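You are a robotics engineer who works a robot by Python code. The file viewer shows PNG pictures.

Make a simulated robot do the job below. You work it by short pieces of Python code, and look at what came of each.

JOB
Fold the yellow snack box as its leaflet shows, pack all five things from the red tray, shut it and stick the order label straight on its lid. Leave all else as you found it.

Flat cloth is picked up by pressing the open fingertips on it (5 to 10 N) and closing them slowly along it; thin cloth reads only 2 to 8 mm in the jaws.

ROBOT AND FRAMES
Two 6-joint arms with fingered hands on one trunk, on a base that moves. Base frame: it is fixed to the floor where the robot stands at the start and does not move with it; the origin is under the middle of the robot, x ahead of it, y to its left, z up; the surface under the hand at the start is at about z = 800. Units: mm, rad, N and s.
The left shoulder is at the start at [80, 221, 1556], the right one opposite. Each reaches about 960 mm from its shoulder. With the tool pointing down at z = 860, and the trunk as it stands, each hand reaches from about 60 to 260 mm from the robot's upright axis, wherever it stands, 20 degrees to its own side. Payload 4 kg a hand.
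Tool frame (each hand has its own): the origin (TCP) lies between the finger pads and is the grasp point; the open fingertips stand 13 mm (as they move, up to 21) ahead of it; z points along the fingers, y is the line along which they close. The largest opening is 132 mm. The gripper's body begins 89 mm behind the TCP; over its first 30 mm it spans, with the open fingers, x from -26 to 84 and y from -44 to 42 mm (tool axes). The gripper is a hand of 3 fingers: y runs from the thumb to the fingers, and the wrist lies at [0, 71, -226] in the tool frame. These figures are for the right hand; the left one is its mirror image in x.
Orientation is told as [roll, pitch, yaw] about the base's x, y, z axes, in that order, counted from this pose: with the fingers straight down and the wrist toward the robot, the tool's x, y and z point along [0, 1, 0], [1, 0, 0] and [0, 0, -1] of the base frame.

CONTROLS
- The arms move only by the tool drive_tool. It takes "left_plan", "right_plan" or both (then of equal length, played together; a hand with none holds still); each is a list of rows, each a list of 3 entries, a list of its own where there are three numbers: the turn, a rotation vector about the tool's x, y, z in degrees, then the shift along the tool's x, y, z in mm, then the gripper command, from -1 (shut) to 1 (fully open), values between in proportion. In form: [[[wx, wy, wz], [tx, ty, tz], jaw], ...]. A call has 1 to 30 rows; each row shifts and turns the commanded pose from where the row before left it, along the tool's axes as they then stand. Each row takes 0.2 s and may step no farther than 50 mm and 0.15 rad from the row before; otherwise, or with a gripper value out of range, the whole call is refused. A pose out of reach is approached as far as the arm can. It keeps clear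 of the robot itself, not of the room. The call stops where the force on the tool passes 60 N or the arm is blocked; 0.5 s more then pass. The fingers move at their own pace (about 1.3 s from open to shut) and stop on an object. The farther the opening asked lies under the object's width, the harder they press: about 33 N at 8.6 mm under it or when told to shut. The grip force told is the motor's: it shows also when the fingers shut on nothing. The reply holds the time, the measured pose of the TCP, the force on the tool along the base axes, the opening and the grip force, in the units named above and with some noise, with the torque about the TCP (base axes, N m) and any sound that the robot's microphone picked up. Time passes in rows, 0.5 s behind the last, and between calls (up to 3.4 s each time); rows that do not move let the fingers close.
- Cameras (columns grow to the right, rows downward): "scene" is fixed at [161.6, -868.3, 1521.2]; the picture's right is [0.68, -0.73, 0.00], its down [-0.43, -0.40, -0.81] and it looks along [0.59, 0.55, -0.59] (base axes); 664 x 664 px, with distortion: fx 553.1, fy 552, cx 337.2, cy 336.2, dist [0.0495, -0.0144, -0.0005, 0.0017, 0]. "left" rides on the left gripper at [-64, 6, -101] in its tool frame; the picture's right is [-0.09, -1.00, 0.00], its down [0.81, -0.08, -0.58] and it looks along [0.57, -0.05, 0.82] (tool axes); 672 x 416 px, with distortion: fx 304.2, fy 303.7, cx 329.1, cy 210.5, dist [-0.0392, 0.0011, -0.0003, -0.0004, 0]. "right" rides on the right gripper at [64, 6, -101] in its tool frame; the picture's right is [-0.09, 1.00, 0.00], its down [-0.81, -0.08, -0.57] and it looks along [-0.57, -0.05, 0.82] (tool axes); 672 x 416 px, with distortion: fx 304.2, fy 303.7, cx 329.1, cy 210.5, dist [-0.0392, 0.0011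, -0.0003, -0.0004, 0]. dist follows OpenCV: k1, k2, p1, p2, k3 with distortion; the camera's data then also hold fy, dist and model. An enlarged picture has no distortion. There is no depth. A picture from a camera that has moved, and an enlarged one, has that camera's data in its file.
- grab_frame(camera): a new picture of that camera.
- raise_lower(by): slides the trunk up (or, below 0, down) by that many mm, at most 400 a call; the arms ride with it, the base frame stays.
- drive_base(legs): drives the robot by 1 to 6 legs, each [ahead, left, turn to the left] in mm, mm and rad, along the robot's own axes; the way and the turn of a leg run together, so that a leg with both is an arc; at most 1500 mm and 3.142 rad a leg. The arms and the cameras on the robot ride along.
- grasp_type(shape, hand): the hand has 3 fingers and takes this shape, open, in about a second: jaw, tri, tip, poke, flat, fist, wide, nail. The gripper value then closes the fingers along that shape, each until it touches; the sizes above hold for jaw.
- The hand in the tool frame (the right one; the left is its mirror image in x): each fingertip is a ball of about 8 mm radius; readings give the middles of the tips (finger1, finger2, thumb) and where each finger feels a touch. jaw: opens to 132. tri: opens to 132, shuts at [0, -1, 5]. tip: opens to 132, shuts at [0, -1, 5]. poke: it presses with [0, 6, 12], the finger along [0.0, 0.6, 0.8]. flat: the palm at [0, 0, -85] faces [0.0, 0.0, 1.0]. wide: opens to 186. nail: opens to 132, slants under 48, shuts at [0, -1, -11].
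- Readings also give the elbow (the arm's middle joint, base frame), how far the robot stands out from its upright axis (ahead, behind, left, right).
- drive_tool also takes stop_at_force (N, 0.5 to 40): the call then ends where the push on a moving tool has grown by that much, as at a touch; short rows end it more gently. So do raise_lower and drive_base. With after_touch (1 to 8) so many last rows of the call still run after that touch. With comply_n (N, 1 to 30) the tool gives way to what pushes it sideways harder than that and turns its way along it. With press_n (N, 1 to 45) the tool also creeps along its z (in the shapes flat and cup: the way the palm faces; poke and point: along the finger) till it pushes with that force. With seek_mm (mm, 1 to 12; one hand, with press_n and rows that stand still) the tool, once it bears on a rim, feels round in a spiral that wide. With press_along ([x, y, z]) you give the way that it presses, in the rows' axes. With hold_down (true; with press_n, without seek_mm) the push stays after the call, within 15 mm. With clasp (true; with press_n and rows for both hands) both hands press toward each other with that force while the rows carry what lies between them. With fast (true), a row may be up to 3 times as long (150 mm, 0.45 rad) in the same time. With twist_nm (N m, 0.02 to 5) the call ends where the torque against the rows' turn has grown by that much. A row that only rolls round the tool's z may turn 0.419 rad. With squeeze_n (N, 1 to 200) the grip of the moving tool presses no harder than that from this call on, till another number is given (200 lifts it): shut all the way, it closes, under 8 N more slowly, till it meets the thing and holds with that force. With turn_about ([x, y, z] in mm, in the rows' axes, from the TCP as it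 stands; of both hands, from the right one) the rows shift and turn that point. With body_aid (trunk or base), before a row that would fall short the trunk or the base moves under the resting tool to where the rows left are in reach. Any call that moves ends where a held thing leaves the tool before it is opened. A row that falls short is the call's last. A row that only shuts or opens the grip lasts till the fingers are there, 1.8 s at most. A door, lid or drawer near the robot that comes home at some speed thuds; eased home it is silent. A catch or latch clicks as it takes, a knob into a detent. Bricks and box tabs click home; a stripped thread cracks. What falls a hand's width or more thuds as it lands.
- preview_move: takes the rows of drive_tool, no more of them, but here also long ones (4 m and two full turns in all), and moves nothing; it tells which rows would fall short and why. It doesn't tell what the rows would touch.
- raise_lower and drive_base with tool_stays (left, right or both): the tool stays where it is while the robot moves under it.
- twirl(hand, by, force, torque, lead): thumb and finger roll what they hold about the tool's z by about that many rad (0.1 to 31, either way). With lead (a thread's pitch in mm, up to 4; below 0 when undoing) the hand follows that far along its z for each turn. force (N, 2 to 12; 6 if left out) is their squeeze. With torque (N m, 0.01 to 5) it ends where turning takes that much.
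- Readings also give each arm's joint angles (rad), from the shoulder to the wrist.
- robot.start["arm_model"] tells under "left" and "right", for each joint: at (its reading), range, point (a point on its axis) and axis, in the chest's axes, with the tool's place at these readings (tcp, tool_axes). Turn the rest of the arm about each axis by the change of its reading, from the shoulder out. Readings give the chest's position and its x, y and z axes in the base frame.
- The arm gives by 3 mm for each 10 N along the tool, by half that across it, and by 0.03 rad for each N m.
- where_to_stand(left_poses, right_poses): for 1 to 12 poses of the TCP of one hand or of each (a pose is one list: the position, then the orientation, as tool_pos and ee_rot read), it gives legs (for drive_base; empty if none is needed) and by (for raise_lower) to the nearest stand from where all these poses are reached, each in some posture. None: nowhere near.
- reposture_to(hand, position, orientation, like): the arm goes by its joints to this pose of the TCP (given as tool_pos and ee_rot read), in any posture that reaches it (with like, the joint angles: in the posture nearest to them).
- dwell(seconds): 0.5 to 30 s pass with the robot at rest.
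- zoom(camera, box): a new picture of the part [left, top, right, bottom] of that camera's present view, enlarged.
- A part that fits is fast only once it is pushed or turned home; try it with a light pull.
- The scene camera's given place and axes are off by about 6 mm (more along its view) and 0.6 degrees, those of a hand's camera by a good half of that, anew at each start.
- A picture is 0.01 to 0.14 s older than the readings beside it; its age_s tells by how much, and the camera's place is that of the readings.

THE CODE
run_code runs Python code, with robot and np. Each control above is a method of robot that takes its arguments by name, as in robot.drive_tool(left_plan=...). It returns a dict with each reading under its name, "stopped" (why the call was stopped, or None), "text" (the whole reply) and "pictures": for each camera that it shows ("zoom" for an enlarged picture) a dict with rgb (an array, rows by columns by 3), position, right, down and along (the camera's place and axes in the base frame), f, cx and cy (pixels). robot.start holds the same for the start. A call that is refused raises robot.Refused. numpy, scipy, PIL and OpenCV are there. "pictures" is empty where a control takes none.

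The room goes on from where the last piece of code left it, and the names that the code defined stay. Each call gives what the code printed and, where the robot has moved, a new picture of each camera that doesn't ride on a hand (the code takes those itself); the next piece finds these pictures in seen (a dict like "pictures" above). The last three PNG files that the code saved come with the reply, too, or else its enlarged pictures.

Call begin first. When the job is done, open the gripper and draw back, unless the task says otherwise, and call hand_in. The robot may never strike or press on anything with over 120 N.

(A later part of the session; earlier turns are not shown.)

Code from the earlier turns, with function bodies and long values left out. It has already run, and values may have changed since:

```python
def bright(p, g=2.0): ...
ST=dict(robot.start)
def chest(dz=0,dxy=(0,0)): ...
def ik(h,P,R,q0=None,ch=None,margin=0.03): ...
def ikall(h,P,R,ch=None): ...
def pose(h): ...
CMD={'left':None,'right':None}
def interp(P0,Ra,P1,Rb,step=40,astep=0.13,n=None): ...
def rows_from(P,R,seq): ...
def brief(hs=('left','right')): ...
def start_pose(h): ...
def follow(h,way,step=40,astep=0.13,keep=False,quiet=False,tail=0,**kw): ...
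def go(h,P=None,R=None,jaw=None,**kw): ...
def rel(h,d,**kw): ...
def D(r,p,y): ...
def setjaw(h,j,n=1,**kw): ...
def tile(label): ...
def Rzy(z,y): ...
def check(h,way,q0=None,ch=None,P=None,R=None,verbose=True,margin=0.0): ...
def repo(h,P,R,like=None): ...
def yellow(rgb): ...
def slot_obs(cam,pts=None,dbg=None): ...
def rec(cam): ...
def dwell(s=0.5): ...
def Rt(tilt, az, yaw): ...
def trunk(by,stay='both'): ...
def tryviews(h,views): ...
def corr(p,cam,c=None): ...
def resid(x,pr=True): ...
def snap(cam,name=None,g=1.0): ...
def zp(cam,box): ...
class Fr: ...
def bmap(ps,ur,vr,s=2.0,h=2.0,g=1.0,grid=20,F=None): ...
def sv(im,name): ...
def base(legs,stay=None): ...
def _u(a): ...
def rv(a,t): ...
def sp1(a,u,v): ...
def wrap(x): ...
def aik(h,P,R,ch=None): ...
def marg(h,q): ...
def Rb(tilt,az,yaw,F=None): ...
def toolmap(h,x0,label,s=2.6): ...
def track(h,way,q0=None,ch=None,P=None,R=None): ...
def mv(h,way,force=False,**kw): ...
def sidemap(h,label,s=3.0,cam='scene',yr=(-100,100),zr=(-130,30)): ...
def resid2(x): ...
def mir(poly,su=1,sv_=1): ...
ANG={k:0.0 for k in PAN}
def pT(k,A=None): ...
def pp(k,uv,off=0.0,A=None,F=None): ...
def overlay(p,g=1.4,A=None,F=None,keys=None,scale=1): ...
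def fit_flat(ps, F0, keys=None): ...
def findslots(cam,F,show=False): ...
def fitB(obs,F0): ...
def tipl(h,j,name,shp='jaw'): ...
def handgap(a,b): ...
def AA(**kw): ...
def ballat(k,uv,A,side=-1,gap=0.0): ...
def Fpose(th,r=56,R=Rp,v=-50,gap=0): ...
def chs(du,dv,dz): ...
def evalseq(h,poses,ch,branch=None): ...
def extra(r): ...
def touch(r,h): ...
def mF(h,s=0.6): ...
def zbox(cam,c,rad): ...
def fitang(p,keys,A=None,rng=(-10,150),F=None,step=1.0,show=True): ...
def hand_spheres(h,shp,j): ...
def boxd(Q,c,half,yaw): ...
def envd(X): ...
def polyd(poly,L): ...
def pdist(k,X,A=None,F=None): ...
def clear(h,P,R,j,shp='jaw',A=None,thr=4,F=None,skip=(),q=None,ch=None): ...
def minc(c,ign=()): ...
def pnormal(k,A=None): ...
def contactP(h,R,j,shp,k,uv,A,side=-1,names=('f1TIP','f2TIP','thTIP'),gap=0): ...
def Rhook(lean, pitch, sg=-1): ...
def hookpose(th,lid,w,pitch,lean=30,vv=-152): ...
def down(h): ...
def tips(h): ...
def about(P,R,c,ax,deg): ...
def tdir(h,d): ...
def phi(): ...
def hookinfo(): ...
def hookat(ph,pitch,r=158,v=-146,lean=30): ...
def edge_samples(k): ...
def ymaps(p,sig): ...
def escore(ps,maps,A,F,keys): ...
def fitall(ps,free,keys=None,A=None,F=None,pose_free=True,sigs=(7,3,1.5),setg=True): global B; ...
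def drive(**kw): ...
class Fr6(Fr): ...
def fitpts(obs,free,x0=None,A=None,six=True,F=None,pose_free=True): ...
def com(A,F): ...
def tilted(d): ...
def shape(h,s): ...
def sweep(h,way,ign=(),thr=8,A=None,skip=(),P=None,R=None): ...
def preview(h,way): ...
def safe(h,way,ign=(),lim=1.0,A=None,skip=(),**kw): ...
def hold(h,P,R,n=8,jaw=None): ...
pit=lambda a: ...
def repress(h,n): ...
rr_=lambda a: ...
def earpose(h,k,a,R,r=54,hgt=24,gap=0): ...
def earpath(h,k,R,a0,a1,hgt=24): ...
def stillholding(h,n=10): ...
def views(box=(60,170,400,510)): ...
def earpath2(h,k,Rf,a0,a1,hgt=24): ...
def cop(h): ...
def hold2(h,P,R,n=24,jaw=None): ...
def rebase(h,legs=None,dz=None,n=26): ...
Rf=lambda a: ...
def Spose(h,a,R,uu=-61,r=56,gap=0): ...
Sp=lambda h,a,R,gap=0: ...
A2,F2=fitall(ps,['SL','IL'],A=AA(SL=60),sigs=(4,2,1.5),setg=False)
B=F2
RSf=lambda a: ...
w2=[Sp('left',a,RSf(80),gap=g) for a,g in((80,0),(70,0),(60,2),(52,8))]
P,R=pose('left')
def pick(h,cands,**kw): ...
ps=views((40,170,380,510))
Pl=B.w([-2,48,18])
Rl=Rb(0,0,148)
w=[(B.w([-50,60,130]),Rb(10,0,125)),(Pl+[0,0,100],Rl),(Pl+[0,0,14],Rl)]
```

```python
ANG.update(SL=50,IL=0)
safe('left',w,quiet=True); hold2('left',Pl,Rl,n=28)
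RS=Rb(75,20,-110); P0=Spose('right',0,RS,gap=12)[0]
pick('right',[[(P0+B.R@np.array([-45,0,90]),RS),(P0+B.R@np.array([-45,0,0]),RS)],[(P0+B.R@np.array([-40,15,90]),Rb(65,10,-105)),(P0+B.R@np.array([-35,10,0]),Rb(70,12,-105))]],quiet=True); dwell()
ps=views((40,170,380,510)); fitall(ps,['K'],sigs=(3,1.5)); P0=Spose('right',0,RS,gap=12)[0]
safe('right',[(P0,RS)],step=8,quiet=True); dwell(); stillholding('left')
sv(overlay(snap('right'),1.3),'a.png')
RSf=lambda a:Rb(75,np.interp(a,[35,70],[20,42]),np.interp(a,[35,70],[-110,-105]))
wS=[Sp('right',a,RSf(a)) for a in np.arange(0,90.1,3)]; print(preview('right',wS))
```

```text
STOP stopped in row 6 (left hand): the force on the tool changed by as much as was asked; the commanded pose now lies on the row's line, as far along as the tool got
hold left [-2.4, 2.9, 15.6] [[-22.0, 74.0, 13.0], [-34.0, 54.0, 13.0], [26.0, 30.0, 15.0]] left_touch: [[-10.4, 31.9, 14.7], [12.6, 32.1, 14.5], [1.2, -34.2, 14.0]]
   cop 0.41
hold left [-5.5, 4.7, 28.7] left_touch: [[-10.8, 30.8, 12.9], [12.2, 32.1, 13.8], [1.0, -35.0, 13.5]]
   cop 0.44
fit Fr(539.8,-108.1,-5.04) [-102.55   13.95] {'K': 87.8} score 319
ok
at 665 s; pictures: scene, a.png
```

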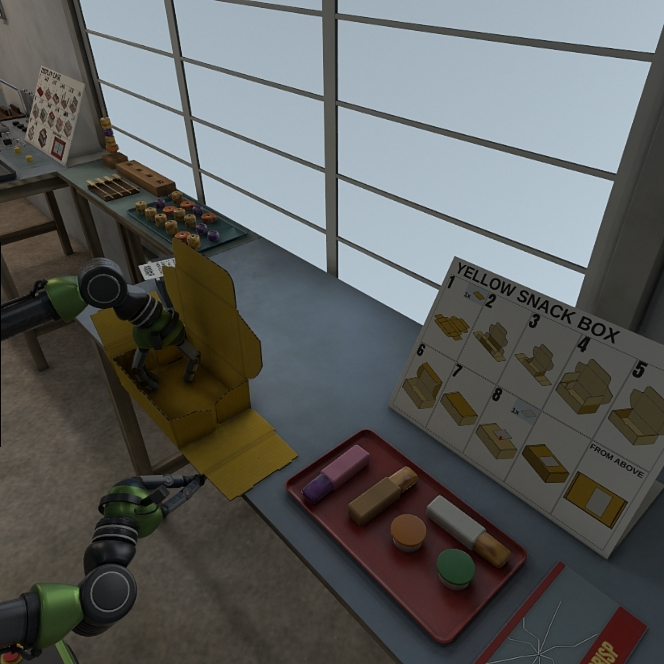

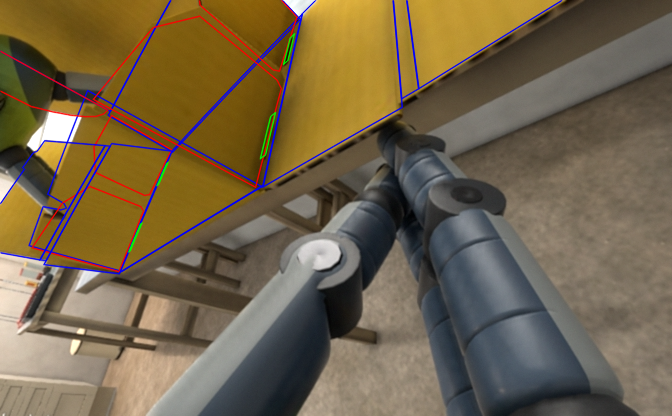

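```python
Sp=lambda h,a,R,gap=0:Spose(h,a,R,uu=np.interp(a,[30,60],[-62,-50]),r=np.interp(a,[50,75],[56,43]),gap=gap)
for a0,a1 in((0,30),(30,63)):
    mv('right',[Sp('right',a,RSf(a)) for a in np.arange(a0,a1+.1,3)],step=6,keep=True,quiet=True); print(a1,mF('right'),ST['left_force'])
ps=views((40,170,380,510)); fitall(ps,['SR','IR','K','lid','wR'],A=AA(SR=60),sigs=(4,2,1.5))
for a in(65,70,75,80,85,90):
    X=pp('IR',np.linspace((72,-194.5),(68.5,-265),15),0,AA(SR=a)); print(a,pdist('wR',X).min().round(1),end='; ')
sv(overlay(ps[0],1.8,scale=1.3),'c.png'); sv(bright(zbox('scene',B.w([60,-150,110]),80),2),'a.png')
```

```text
30 (array([-0.56, -0.37, -2.68]), '') [-5.8, 5.2, 27.7]
63 (array([ 0.07, -2.04, -0.91]), 'right_touch: [-, -, [-0.5, 9.9, -15.2]]') [-3.1, 2.5, 27.5]
fit Fr(540.0,-108.7,-4.52) [-102.26   13.41] {'SR': 56.4, 'IR': 0.5, 'K': 87.8, 'lid': 1.6, 'wR': 1.0} score 356
65 12.6; 70 6.4; 75 5.1; 80 4.7; 85 4.5; 90 4.4;
at 672 s; pictures: scene, c.png, a.png
```

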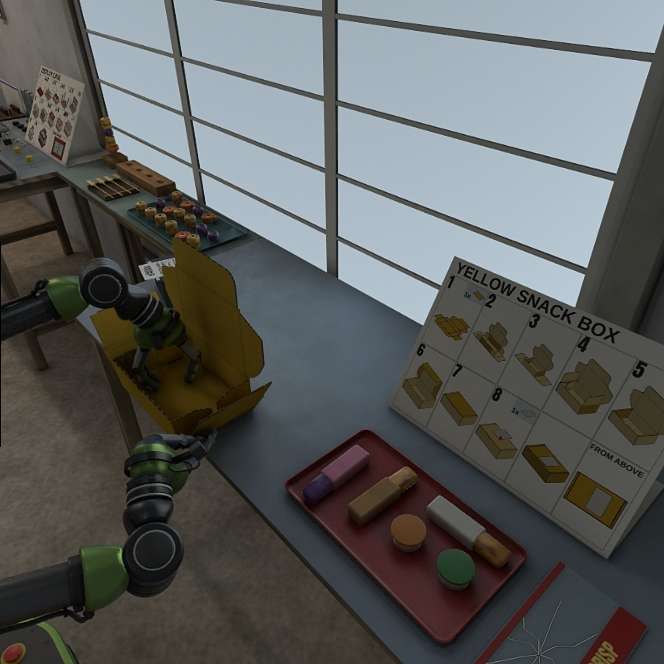

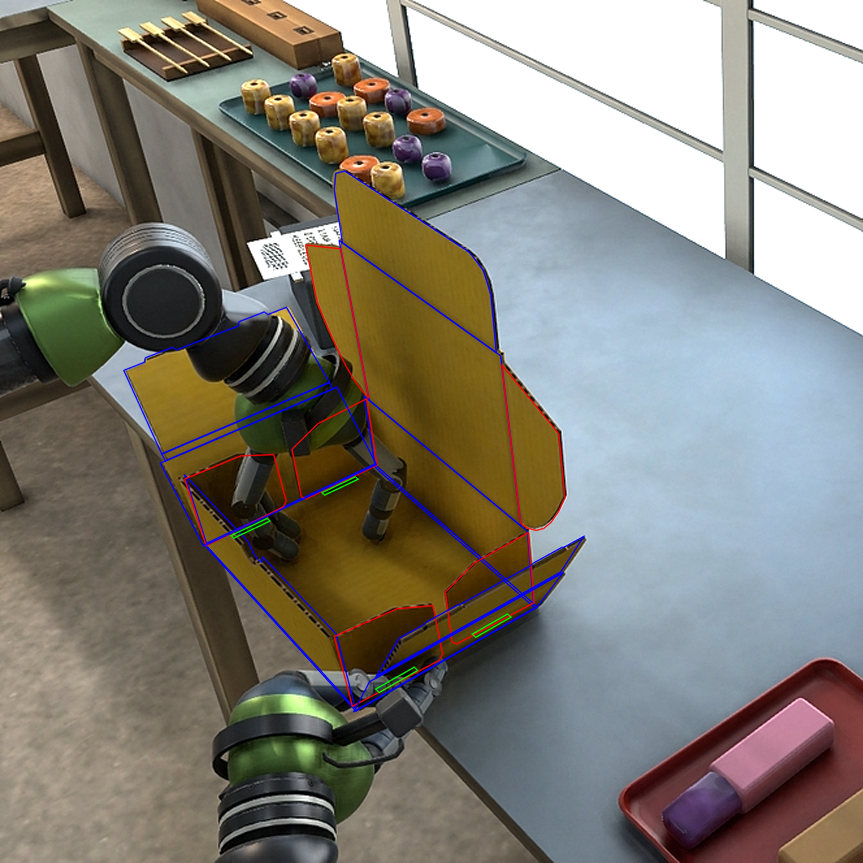

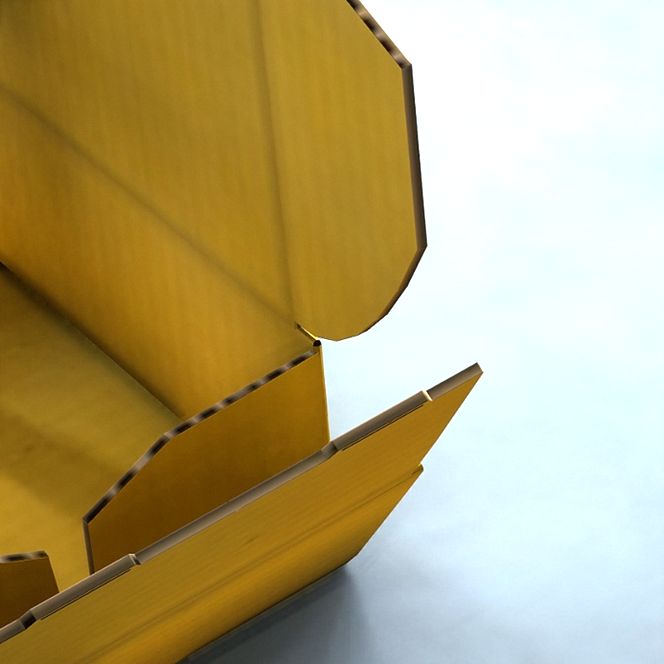

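```python
mv('right',[Sp('right',a,RSf(a)) for a in np.arange(66,96.1,3)],step=6,keep=True,quiet=True); print(mF('right'),ST['left_force'])
ps=views((40,170,380,510)); A2,F2=fitall(ps,['SR','IR','K'],A=AA(SR=89),sigs=(4,2,1.5),setg=False)
sv(overlay(ps[0],1.8,scale=1.3,A=A2,F=F2),'a.png')
mv('right',[Sp('right',a,RSf(80),gap=g) for a,g in((80,0),(70,0),(60,2),(54,10))],step=8,quiet=True); dwell()
ps=views((40,170,380,510)); fitall(ps,['SR'],A=AA(SR=57,IR=0),sigs=(4,2,1.5)); sv(overlay(ps[0],1.8),'b.png')
```

```text
(array([-0.25, -2.72,  0.53]), '') [-3.6, 3.0, 27.0]
fit Fr(540.0,-108.3,-4.46) [-102.29   13.78] {'SR': 84.9, 'IR': 4.0, 'K': 87.8} score 311
fit Fr(538.9,-108.4,-4.32) [-103.4    13.57] {'SR': 53.4} score 338
at 678 s; pictures: scene, a.png, b.png
```

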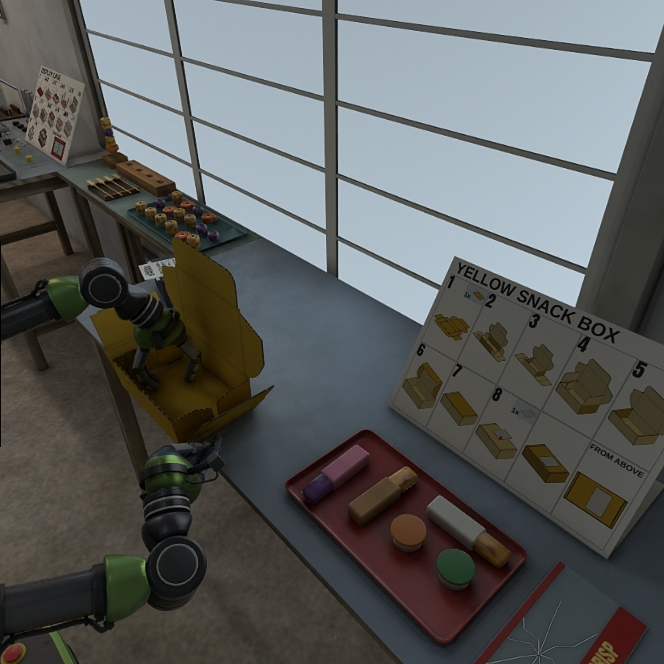

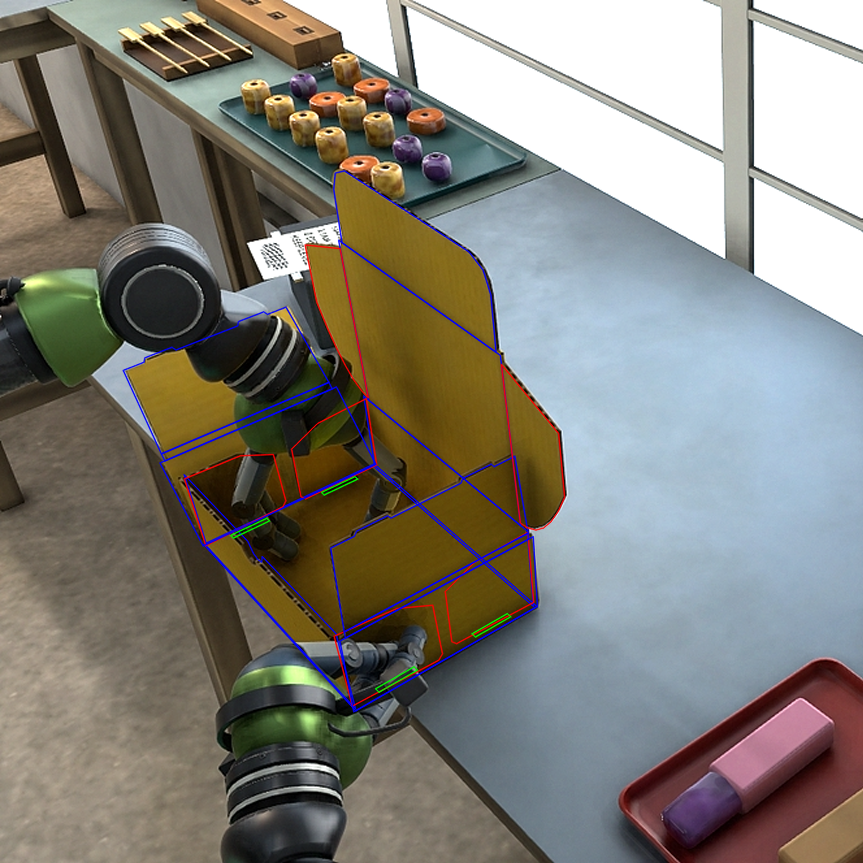

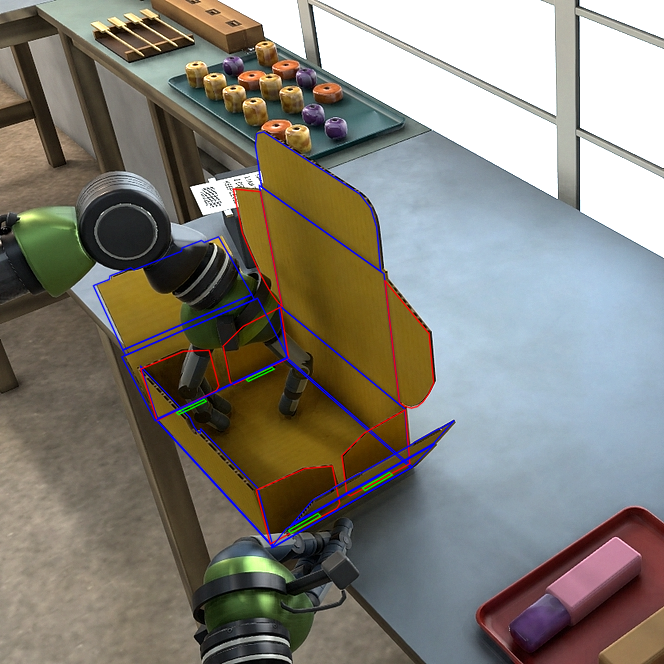

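```python
ANG.update(SR=53,IR=0)
def rollA(sd,S_,rho): return AA(**{'S'+sd:S_,'T'+sd:rho/2,'I'+sd:rho/2})
def rollpose(h,S_,rho,u0=-20,r=55,pitch=0,maxlean=58,gapT=0,gapF=0,hf=None):
    sg=1 if h=='left' else -1; sd='L' if sg>0 else 'R'; A=rollA(sd,S_,rho)
    hf=np.interp(rho,[0,90,135,180],[50,50,30,20]) if hf is None else hf
    Ct=ballat('I'+sd,(u0,sg*(194.5+r)),A,gap=gapT); Cf=ballat('S'+sd,(u0,sg*(116.5+hf)),A,gap=gapF)
    d=B.R.T@(Cf-Ct); sep=np.linalg.norm(d); lean=np.degrees(np.arctan2(-d[2],sg*d[1]))
    if lean>maxlean: lean=maxlean; sep=np.clip(sep,70,88)
    R=Rhook(lean,0,sg); R=R@rv([0,1,0],np.radians(pitch*-sg))
    j=(sep-16.5)/66-1; P=Ct+R[:,1]*(sep/2+0.5)-R[:,2]*4.3
    return P,R,j
stages=[(53,0),(70,10),(85,20),(89,40),(90,60),(90,80),(90,100),(90,120),(90,140),(90,160),(90,178)]
for pitch in(0,12):
    seq=[rollpose('right',*a,pitch=pitch) for a in stages]
    print(pitch,B.R.T@seq[-1][1][:,2],evalseq('right',[s_[:2] for s_ in seq],chest(),'A')[:2])
for a in stages:
    P,R,j=rollpose('right',*a,pitch=8); q=[q for q in aik('right',P,R) if q[5]<0][0]
    print(a,B.b(P).round(0),'j %.2f'%j,round(marg('right',q),2),clear('right',P,R,j,'jaw',rollA('R',*a),thr=3,q=q),handgap((*pose('left'),-0.3),(P,R,j)),minc(clear('left',*pose('left'),-0.3,A=rollA('R',*a),thr=30),ign=('base','table','eF','eK','F:','K:','lid')))
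```

```text
0 [ 0.   -0.11 -0.99] (np.float64(-0.0003118586308805682), np.float64(0.11273902798156321))
12 [ 0.21 -0.11 -0.97] (np.float64(0.12827012875436905), np.float64(0.0727168375917584))
(53, 0) [ -21. -230.   69.] j 0.01 0.08 {'IR:thm': 2.2, 'IR:thd': -0.9, 'IR:thTIP': -0.1} (np.float64(191.4), 'clamp', 'thTIP') (24.4, 'wL:cam')
(70, 10) [ -21. -188.   93.] j 0.03 0.17 {'IR:thd': 1.5, 'IR:thTIP': 0.1} (np.float64(146.2), 'clamp', 'thTIP') (24.4, 'wL:cam')
(85, 20) [ -21. -143.  100.] j 0.04 0.26 {'IR:thd': 2.7, 'IR:thTIP': 0.2} (np.float64(101.5), 'clamp', 'thTIP') (24.4, 'wL:cam')
(89, 40) [ -21. -115.   93.] j 0.04 0.31 {'IR:thTIP': 0.3} (np.float64(73.5), 'clamp', 'thTIP') (24.4, 'wL:cam')
(90, 60) [ -21. -102.   85.] j 0.02 0.38 {'eFR:f1TIP': 0.3, 'eFR:f2d': 2.5, 'eFR:f2TIP': -0.9, 'SR:f1TIP': 0.9, 'SR:f2d': 1.8, 'SR:f2TIP': -1.6, 'IR:thTIP': 0.3} (np.float64(58.5), 'clamp', 'thTIP') (24.4, 'wL:cam')
(90, 80) [-21. -96.  77.] j -0.04 0.42 {'eFR:f1TIP': 0.2, 'eFR:f2d': 2.8, 'eFR:f2TIP': -0.5, 'SR:f1TIP': 0.7, 'SR:f2d': 2.1, 'SR:f2TIP': -1.2, 'IR:thTIP': 0.4} (np.float64(50.2), 'clamp', 'thm') (24.4, 'wL:cam')
(90, 100) [-21. -93.  65.] j -0.10 0.44 {'eFR:f1d': 3.0, 'eFR:f1TIP': -0.0, 'eFR:f2d': 2.9, 'eFR:f2TIP': -0.1, 'SR:f1TIP': 0.5, 'SR:f2d': 2.2, 'SR:f2TIP': -0.8, 'IR:thTIP': 0.4} (np.float64(41.2), 'clamp', 'thm') (24.4, 'wL:cam')
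(90, 120) [-21. -94.  51.] j -0.20 0.45 {'eFR:f1d': 2.7, 'eFR:f1TIP': -0.2, 'eFR:f2TIP': 0.1, 'SR:f1TIP': 0.4, 'SR:f2d': 2.3, 'SR:f2TIP': -0.6, 'IR:thTIP': 0.3} (np.float64(41.0), 'clamp', 'thm') (24.4, 'wL:cam')
(90, 140) [-21. -98.  39.] j -0.37 0.46 {'eFR:f1d': 2.2, 'eFR:f1TIP': -0.6, 'eFR:f2d': 3.0, 'eFR:f2TIP': 0.2, 'SR:f1d': 2.8, 'SR:f1TIP': -0.0, 'SR:f2d': 2.2, 'SR:f2TIP': -0.5, 'IR:thTIP': 0.1} (np.float64(50.6), 'clamp', 'thp') (24.4, 'wL:cam')
(90, 160) [ -21. -105.   30.] j -0.60 0.46 {'eFR:f1d': 1.0, 'eFR:f1TIP': -1.5, 'eFR:f2d': 2.3, 'eFR:f2TIP': -0.2, 'SR:f1d': 1.6, 'SR:f1TIP': -1.0, 'SR:f2d': 1.5, 'SR:f2TIP': -1.0, 'IR:thd': 2.0, 'IR:thTIP': -0.8} (np.float64(50.8), 'clamp', 'body') (24.4, 'wL:cam')
(90, 178) [ -21. -113.   24.] j -0.85 0.45 {'eFR:f1d': 0.5, 'eFR:f1TIP': -2.0, 'eFR:f2d': 2.1, 'eFR:f2TIP': -0.4, 'SR:f1d': 1.0, 'SR:f1TIP': -1.4, 'SR:f2d': 1.4, 'SR:f2TIP': -1.1, 'IR:thd': 2.0, 'IR:thTIP': -0.5} (np.float64(45.5), 'clamp', 'body') (24.4, 'wL:cam')
at 678 s; pictures: none, as the robot has not moved
```

```python
P,R=pose('right')
Pp,Rp_,jp=rollpose('right',53,0,pitch=10,gapT=14)
pick('right',[[(P+B.R@np.array([-25,-30,-5]),None),(B.w([-60,-270,70]),Rb(62,65,-100))]],lim=-1,quiet=True)
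shape('right','jaw'); setjaw('right',jp)
safe('right',[(Pp-B.R[:,1]*20,Rp_,jp),(Pp,None)],quiet=True); dwell(); stillholding('left')
def rollway(h,st,**kw):
    out=[]
    for (s0,r0),(s1,r1) in zip(st[:-1],st[1:]):
        n=int(max(abs(s1-s0)/3,abs(r1-r0)/4))+1
        out+=[rollpose(h,s0+(s1-s0)*t,r0+(r1-r0)*t,**kw) for t in np.linspace(0,1,n+1)[1:]]
    return out
w=rollway('right',stages[:5],pitch=10); assert preview('right',w)=='ok'
mv('right',w,step=8,keep=True,quiet=True); print(mF('right'),ST['left_force'],ST['right_width'])
ps=views((40,170,380,510)); A2,F2=fitall(ps,['SR','TR','IR'],A=rollA('R',90,60),sigs=(4,2,1.5),setg=False)
sv(overlay(ps[0],1.8,scale=1.3,A=A2,F=F2),'a.png'); sv(bright(ps[1],1.4),'b.png'); sv(bright(zbox('scene',B.w([-60,-105,75]),70),2.2),'c.png')
```

```text
(array([ 0.43, -1.52,  0.72]), 'right_touch: [-, -, [-5.4, -47.2, 12.4]]') [-3.9, 2.9, 27.6] 67.3
fit Fr(540.9,-108.2,-4.62) [-101.43   13.98] {'SR': 93.5, 'TR': 25.3, 'IR': 30.0} score 271
at 693 s; pictures: scene, a.png, b.png, c.png
```

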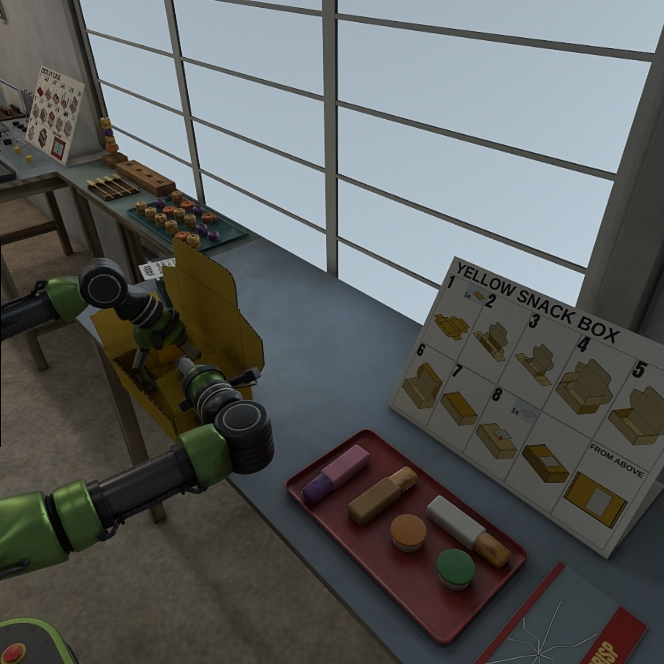

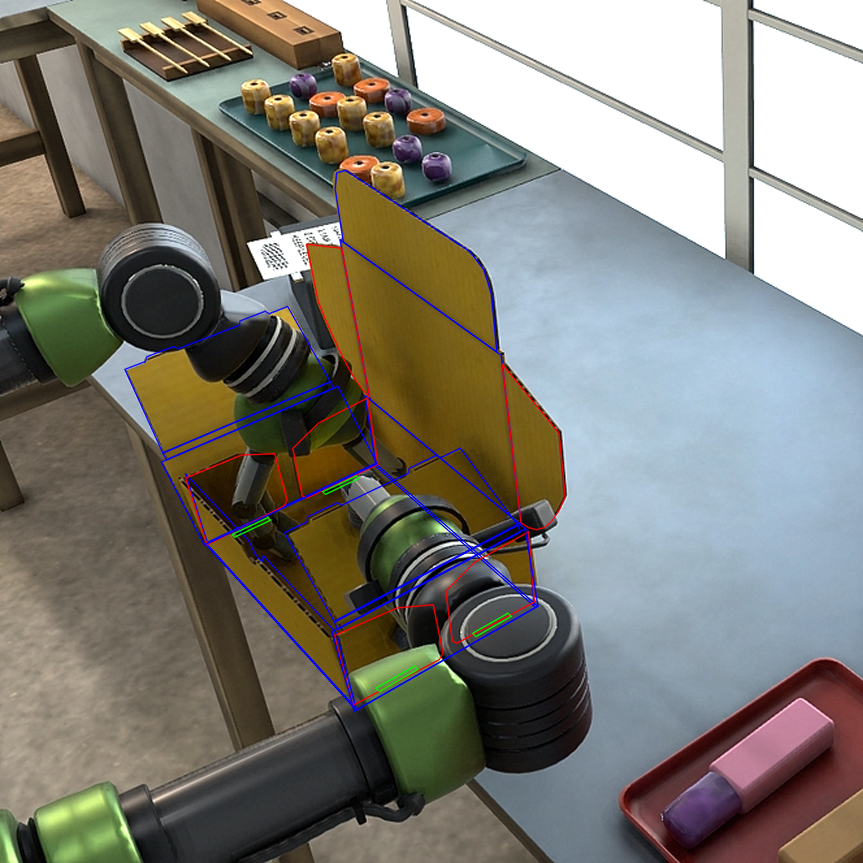

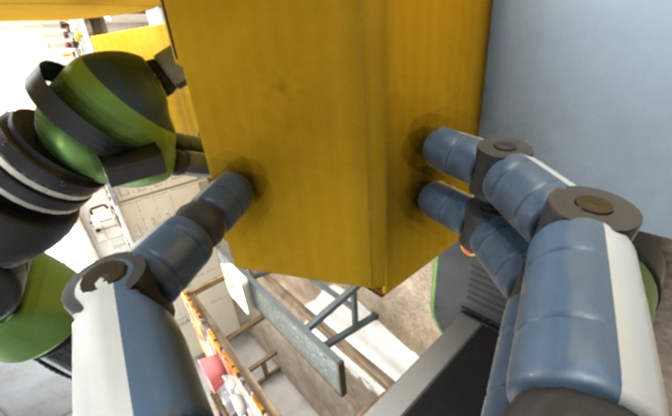

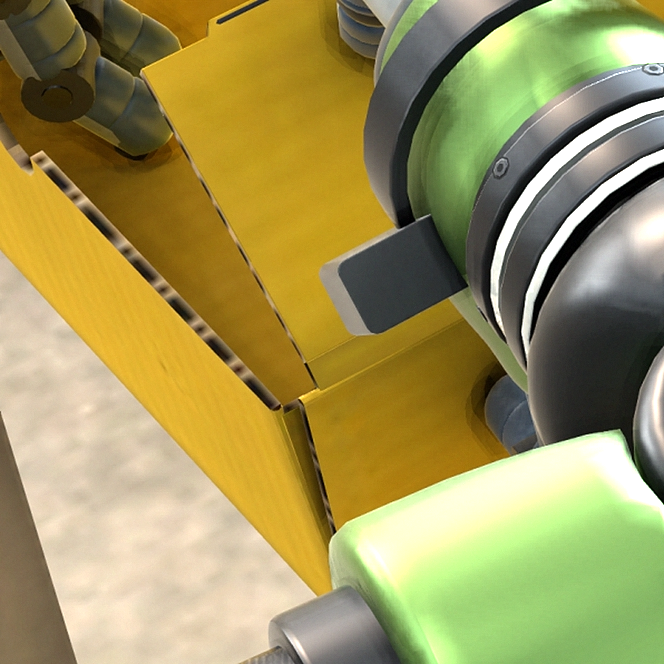

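```python
for st in([(90,60),(90,95)],[(90,95),(90,130)]):
    w=rollway('right',st,pitch=10); mv('right',w,step=8,keep=True,quiet=True); print(st[1],mF('right'),ST['left_force'],ST['right_width'],ST['right_finger_force'])
ps=views((40,170,380,510))
sv(overlay(ps[1],1.4,A=rollA('R',90,130),scale=1.3),'b.png'); sv(bright(zbox('scene',B.w([-20,-90,55]),110),2.2),'c.png'); sv(bright(ps[2],1.6),'a.png')
```

```text
(90, 95) (array([0.63, 0.11, 1.67]), 'right_touch: [-, -, [-2.5, -39.4, 11.7]]') [-3.1, 1.8, 27.8] 61.7 0.0
(90, 130) (array([0.61, 0.25, 2.21]), 'right_touch: [-, -, [-0.3, -25.1, 8.6]]') [-4.0, 2.0, 27.5] 43.4 0.7
at 699 s; pictures: scene, b.png, c.png, a.png
```

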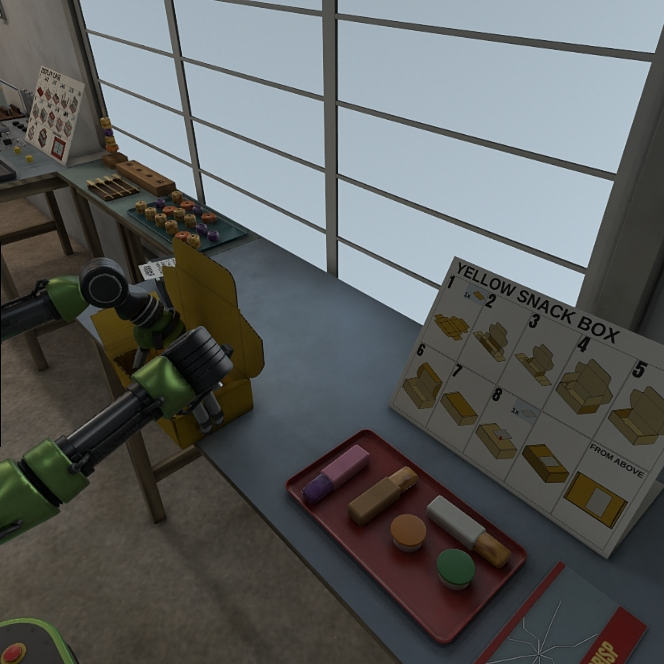

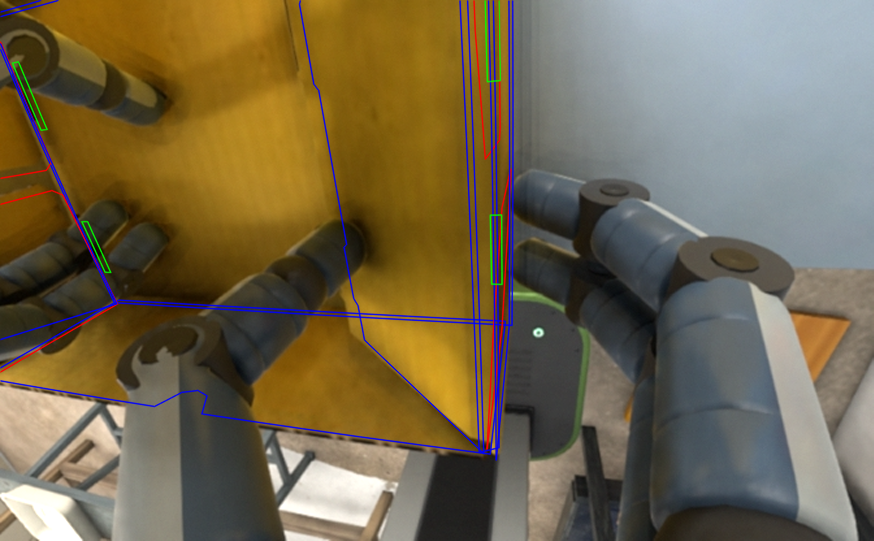

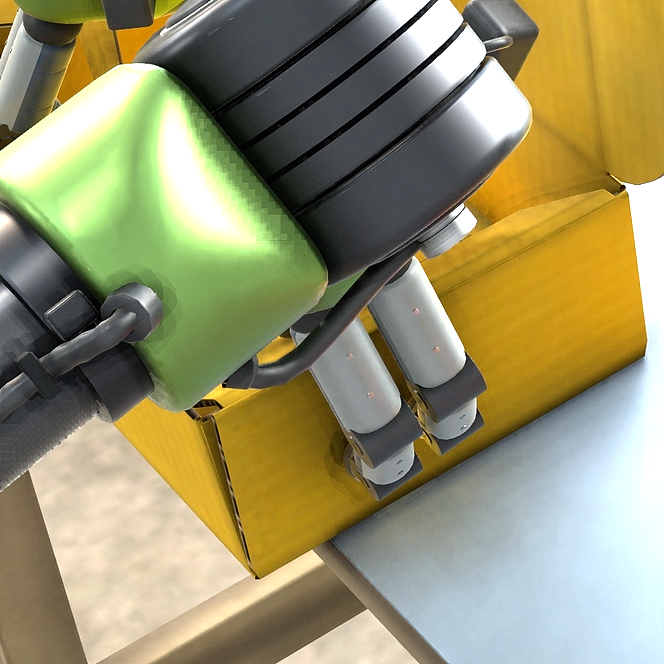

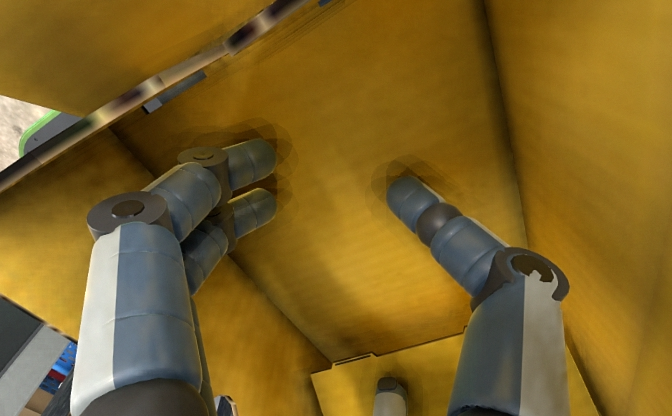

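```python
for st in([(90,130),(90,160)],[(90,160),(90,178)]):
    w=rollway('right',st,pitch=10); r=mv('right',w,step=8,keep=True,quiet=True); print(st[1],mF('right'),ST['left_force'],ST['right_width'],ST['right_finger_force'])
ps=views((40,170,380,510))
sv(overlay(ps[1],1.4,A=rollA('R',90,178),scale=1.3),'b.png'); sv(bright(zp('left',[250,290,520,416]),1.6),'a.png'); sv(bright(ps[1],1.4),'c.png')
```

```text
(90, 160) (array([-0.11,  1.79,  2.03]), 'right_touch: [[12.1, 11.8, 5.2], [-10.8, 10.7, 4.9], [-0.2, -14.3, 5.2]]') [-2.3, 2.4, 27.7] 25.1 2.7
(90, 178) (array([ 0.33, 10.03,  7.11]), 'right_touch: [[12.5, 4.2, 1.2], [-10.9, 4.3, 1.0], [-0.6, -3.1, -0.9]]') [-2.1, 1.1, 26.4] 21.2 32.4
at 704 s; pictures: scene, b.png, a.png, c.png
```

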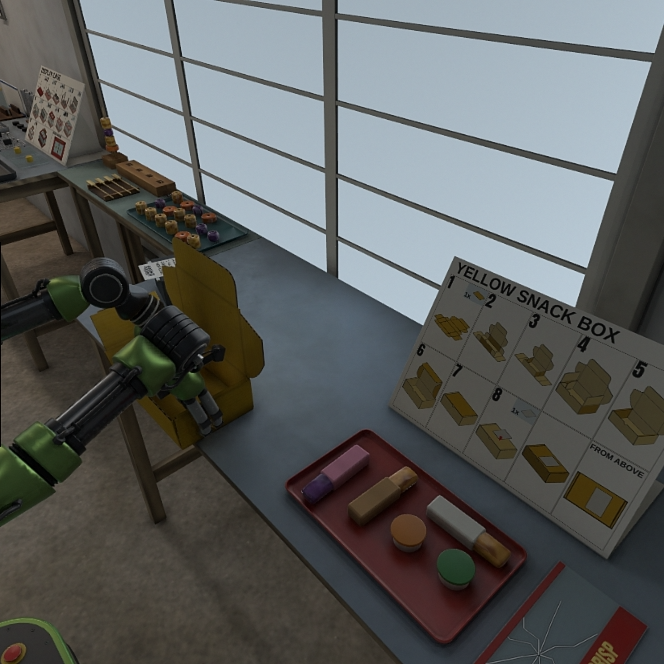

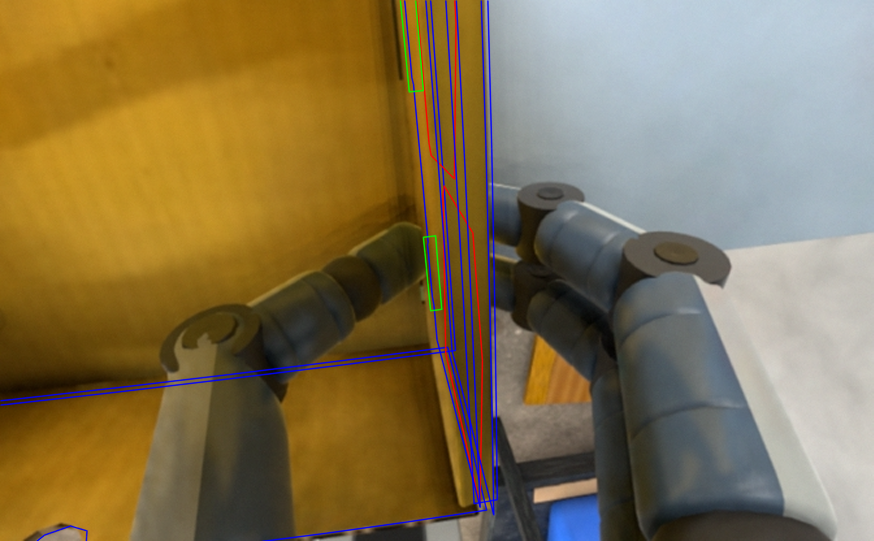

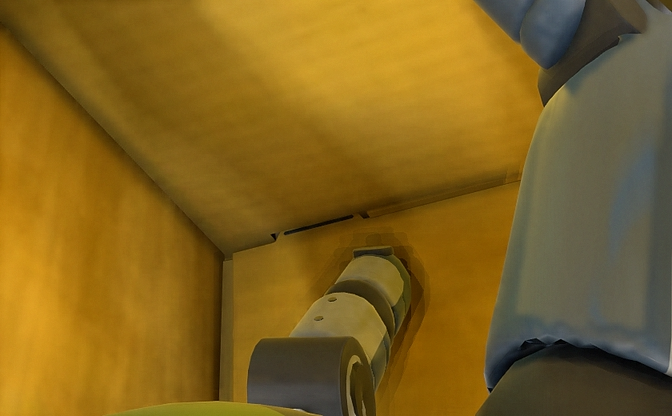

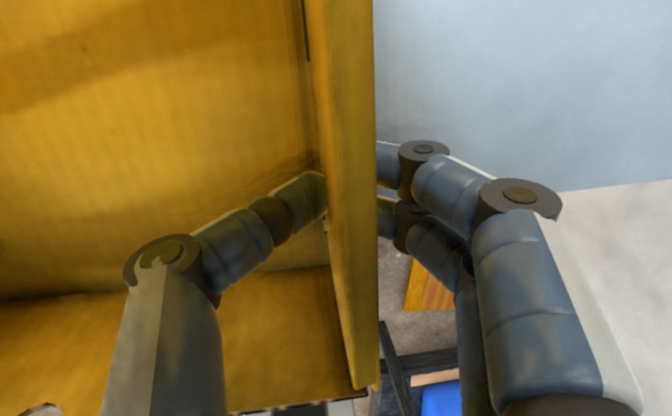

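```python
print(tips('right'),B)
sv(bright(zp('right',[290,320,430,416]),1.8),'a.png')
sv(bright(zbox('scene',B.w([-74,-110,45]),48),2.4),'b.png')
sv(bright(zp('left',[330,350,430,412]),1.8),'c.png')
```

```text
[[  -8.34 -121.87   28.2 ]
 [ -31.43 -121.22   23.71]
 [ -20.52 -100.67   27.21]] Fr(538.9,-108.4,-4.32)
at 704 s; pictures: a.png, b.png, c.png
```

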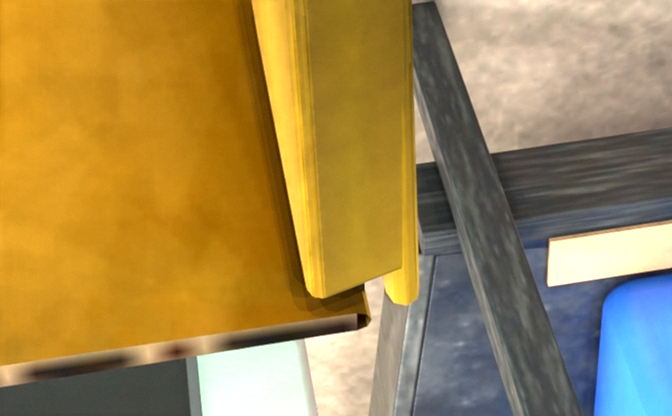

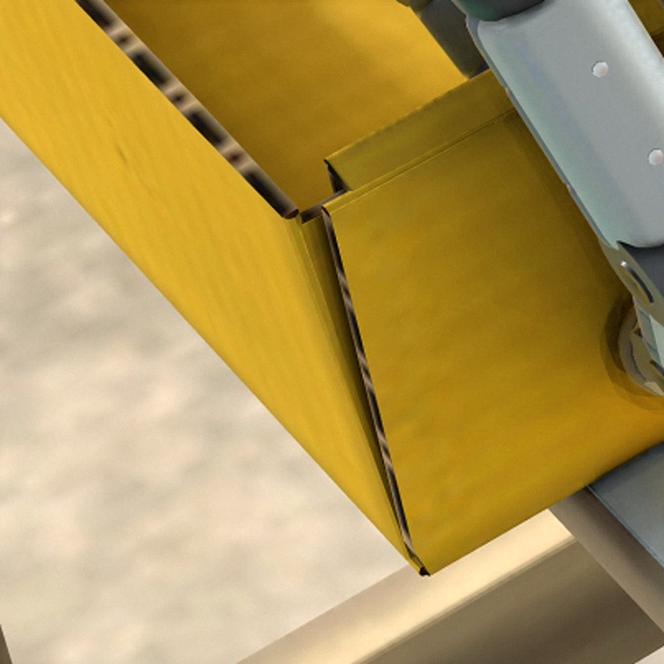

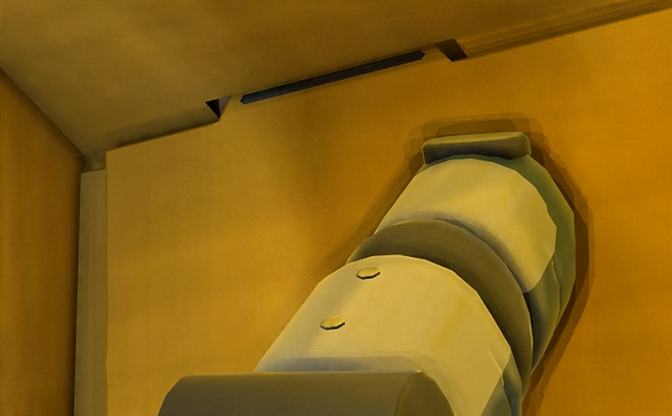

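```python
for i in range(5):
    r=rel('right',B.R@np.array([0,1.2,0]),step=0.6,keep=True,quiet=True); f,t=mF('right'); print(f,ST['right_width'],ST['right_finger_force'],tips('right')[:,1].round(1))
    if f[1]<-4: break
sv(bright(zp('right',[290,320,430,416]),1.8),'a.png')
sv(bright(zbox('scene',B.w([-74,-110,45]),48),2.4),'b.png')
sv(bright(zp('left',[330,350,430,412]),1.8),'c.png')
```

```text
[0.34 1.   6.38] 18.5 32.4 [-123.1 -122.4 -101.9]
[1.02 0.02 6.41] 17.7 30.4 [-123.  -122.4 -102.6]
[ 0.46 -2.07  6.72] 17.7 29.8 [-122.7 -122.1 -102.3]
[ 1.39 -3.26  6.99] 17.7 29.9 [-122.5 -121.  -101.3]
[-0.04 -5.53  7.17] 17.3 27.5 [-122.3 -121.7 -101. ]
at 711 s; pictures: scene, a.png, b.png, c.png
```

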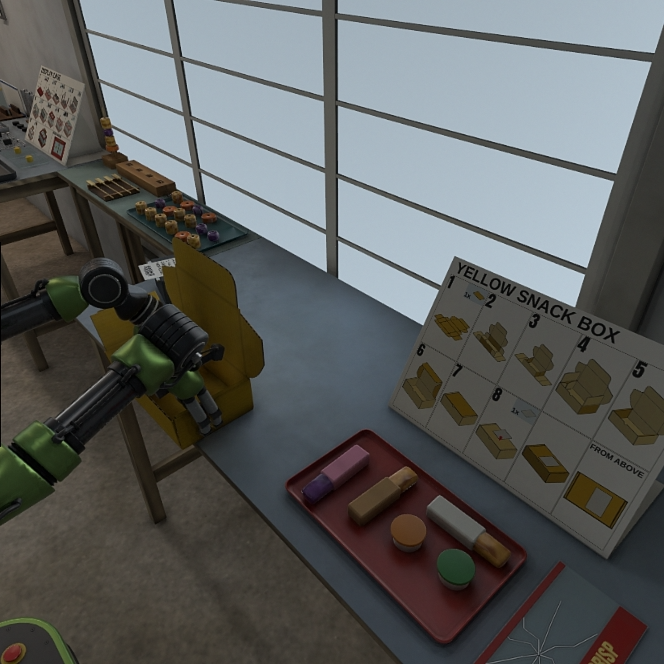

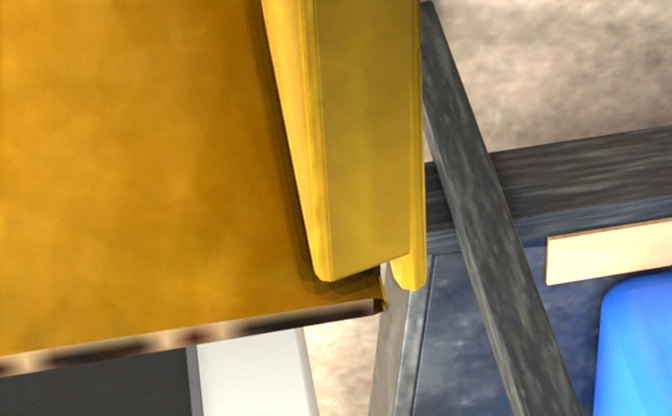

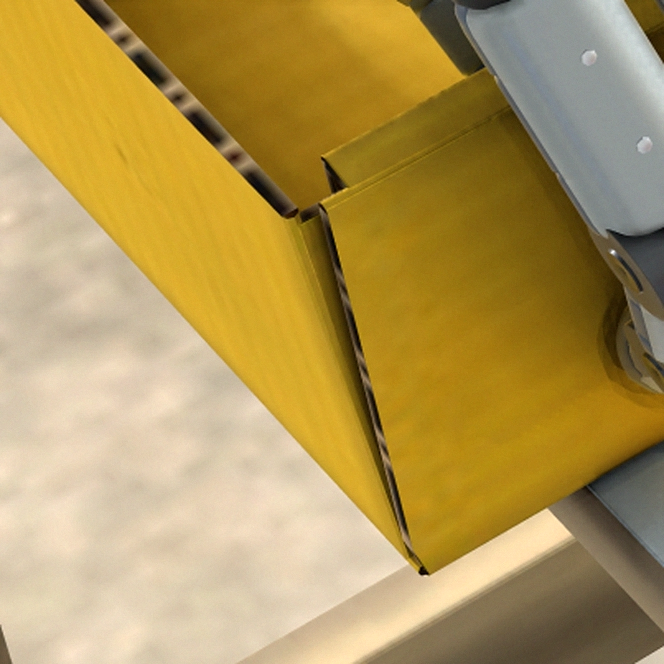

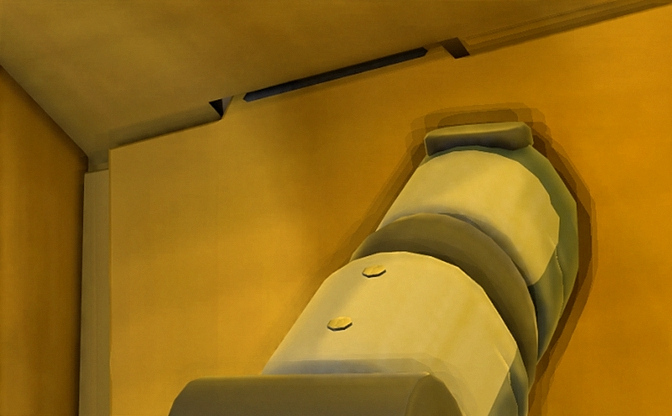

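```python
for i in range(5):
    r=rel('right',B.R@np.array([0,0,-1.5]),step=0.75,keep=True,quiet=True); f,t=mF('right'); print(f,ST['right_width'],ST['right_finger_force'],tips('right')[:,2].round(1))
    if f[2]>25: break
sv(bright(zp('right',[290,320,430,416]),1.8),'a.png')
sv(bright(zbox('scene',B.w([-74,-110,45]),48),2.4),'b.png')
sv(bright(zp('left',[330,350,430,412]),1.8),'c.png')
```

```text
[-0.51 -6.08 10.8 ] 17.1 26.8 [28.4 23.9 26.3]
[-0.72 -6.46 13.05] 17.0 27.0 [28.3 23.7 26.8]
  ! heard: click, click
[-1.23 -6.66 14.77] 17.0 27.7 [29.4 25.1 26.5]
[-3.27 -5.27 16.4 ] 18.4 31.5 [27.6 24.1 26.3]
[-2.42 -4.3  18.23] 18.9 33.0 [27.3 23.6 25.9]
at 718 s; pictures: scene, a.png, b.png, c.png
```

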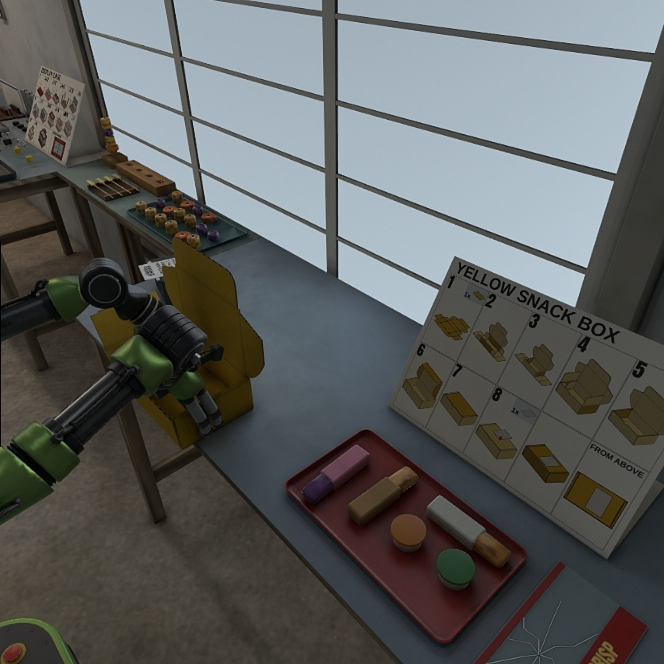

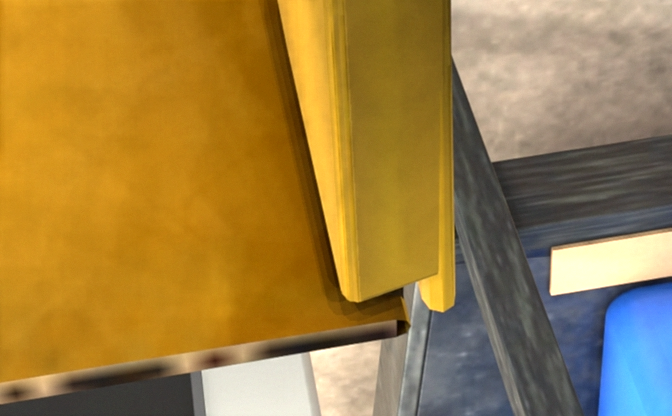

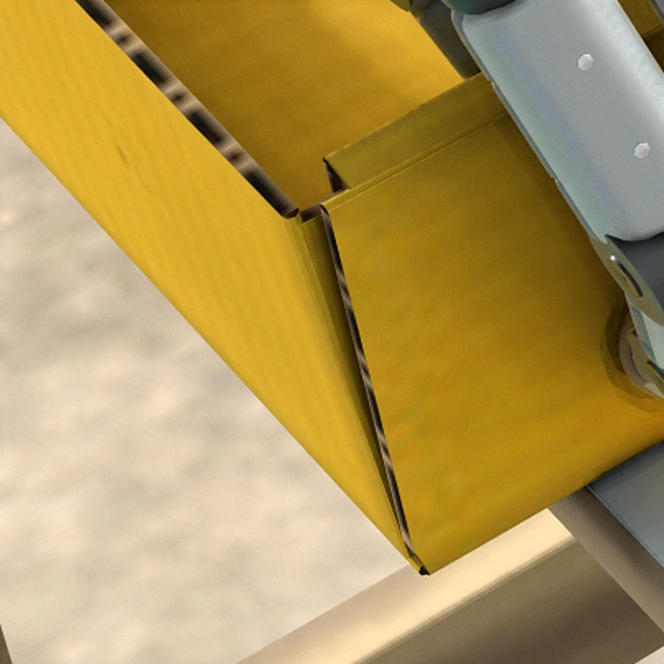

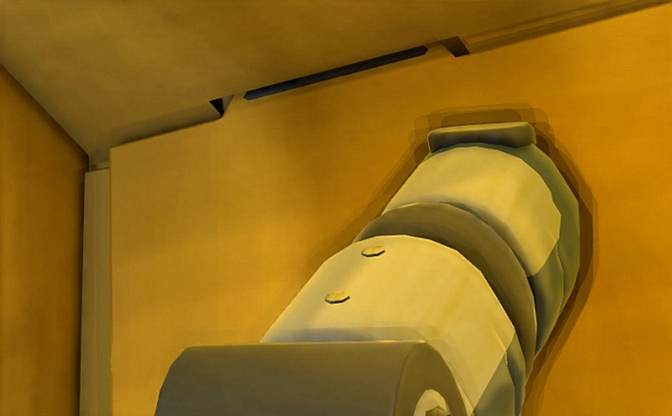

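```python
rel('right',B.R@np.array([0.5,-2,6.5]),step=1.5,keep=True,quiet=True); print(mF('right'))
setjaw('right',-0.3); CMD['right']=None; print(mF('right'))
rel('right',[0,0,75],step=15,quiet=True); dwell()
ANG.update(SR=88,TR=88,IR=92,eFR=89,eKR=89)
ps=views((40,170,380,510))
sv(bright(ps[1],1.4),'a.png'); sv(bright(ps[0],1.9),'b.png'); sv(bright(zp('left',[250,290,520,416]),1.8),'c.png')
```

```text
(array([-1.73, -0.4 ,  6.97]), 'right_touch: [[12.2, 7.4, 3.1], [-10.6, 6.1, 2.0], [-0.1, -3.1, 0.1]]')
  ! heard: click, click, click, click
(array([-0.21,  0.15,  0.13]), '')
at 725 s; pictures: scene, a.png, b.png, c.png
```

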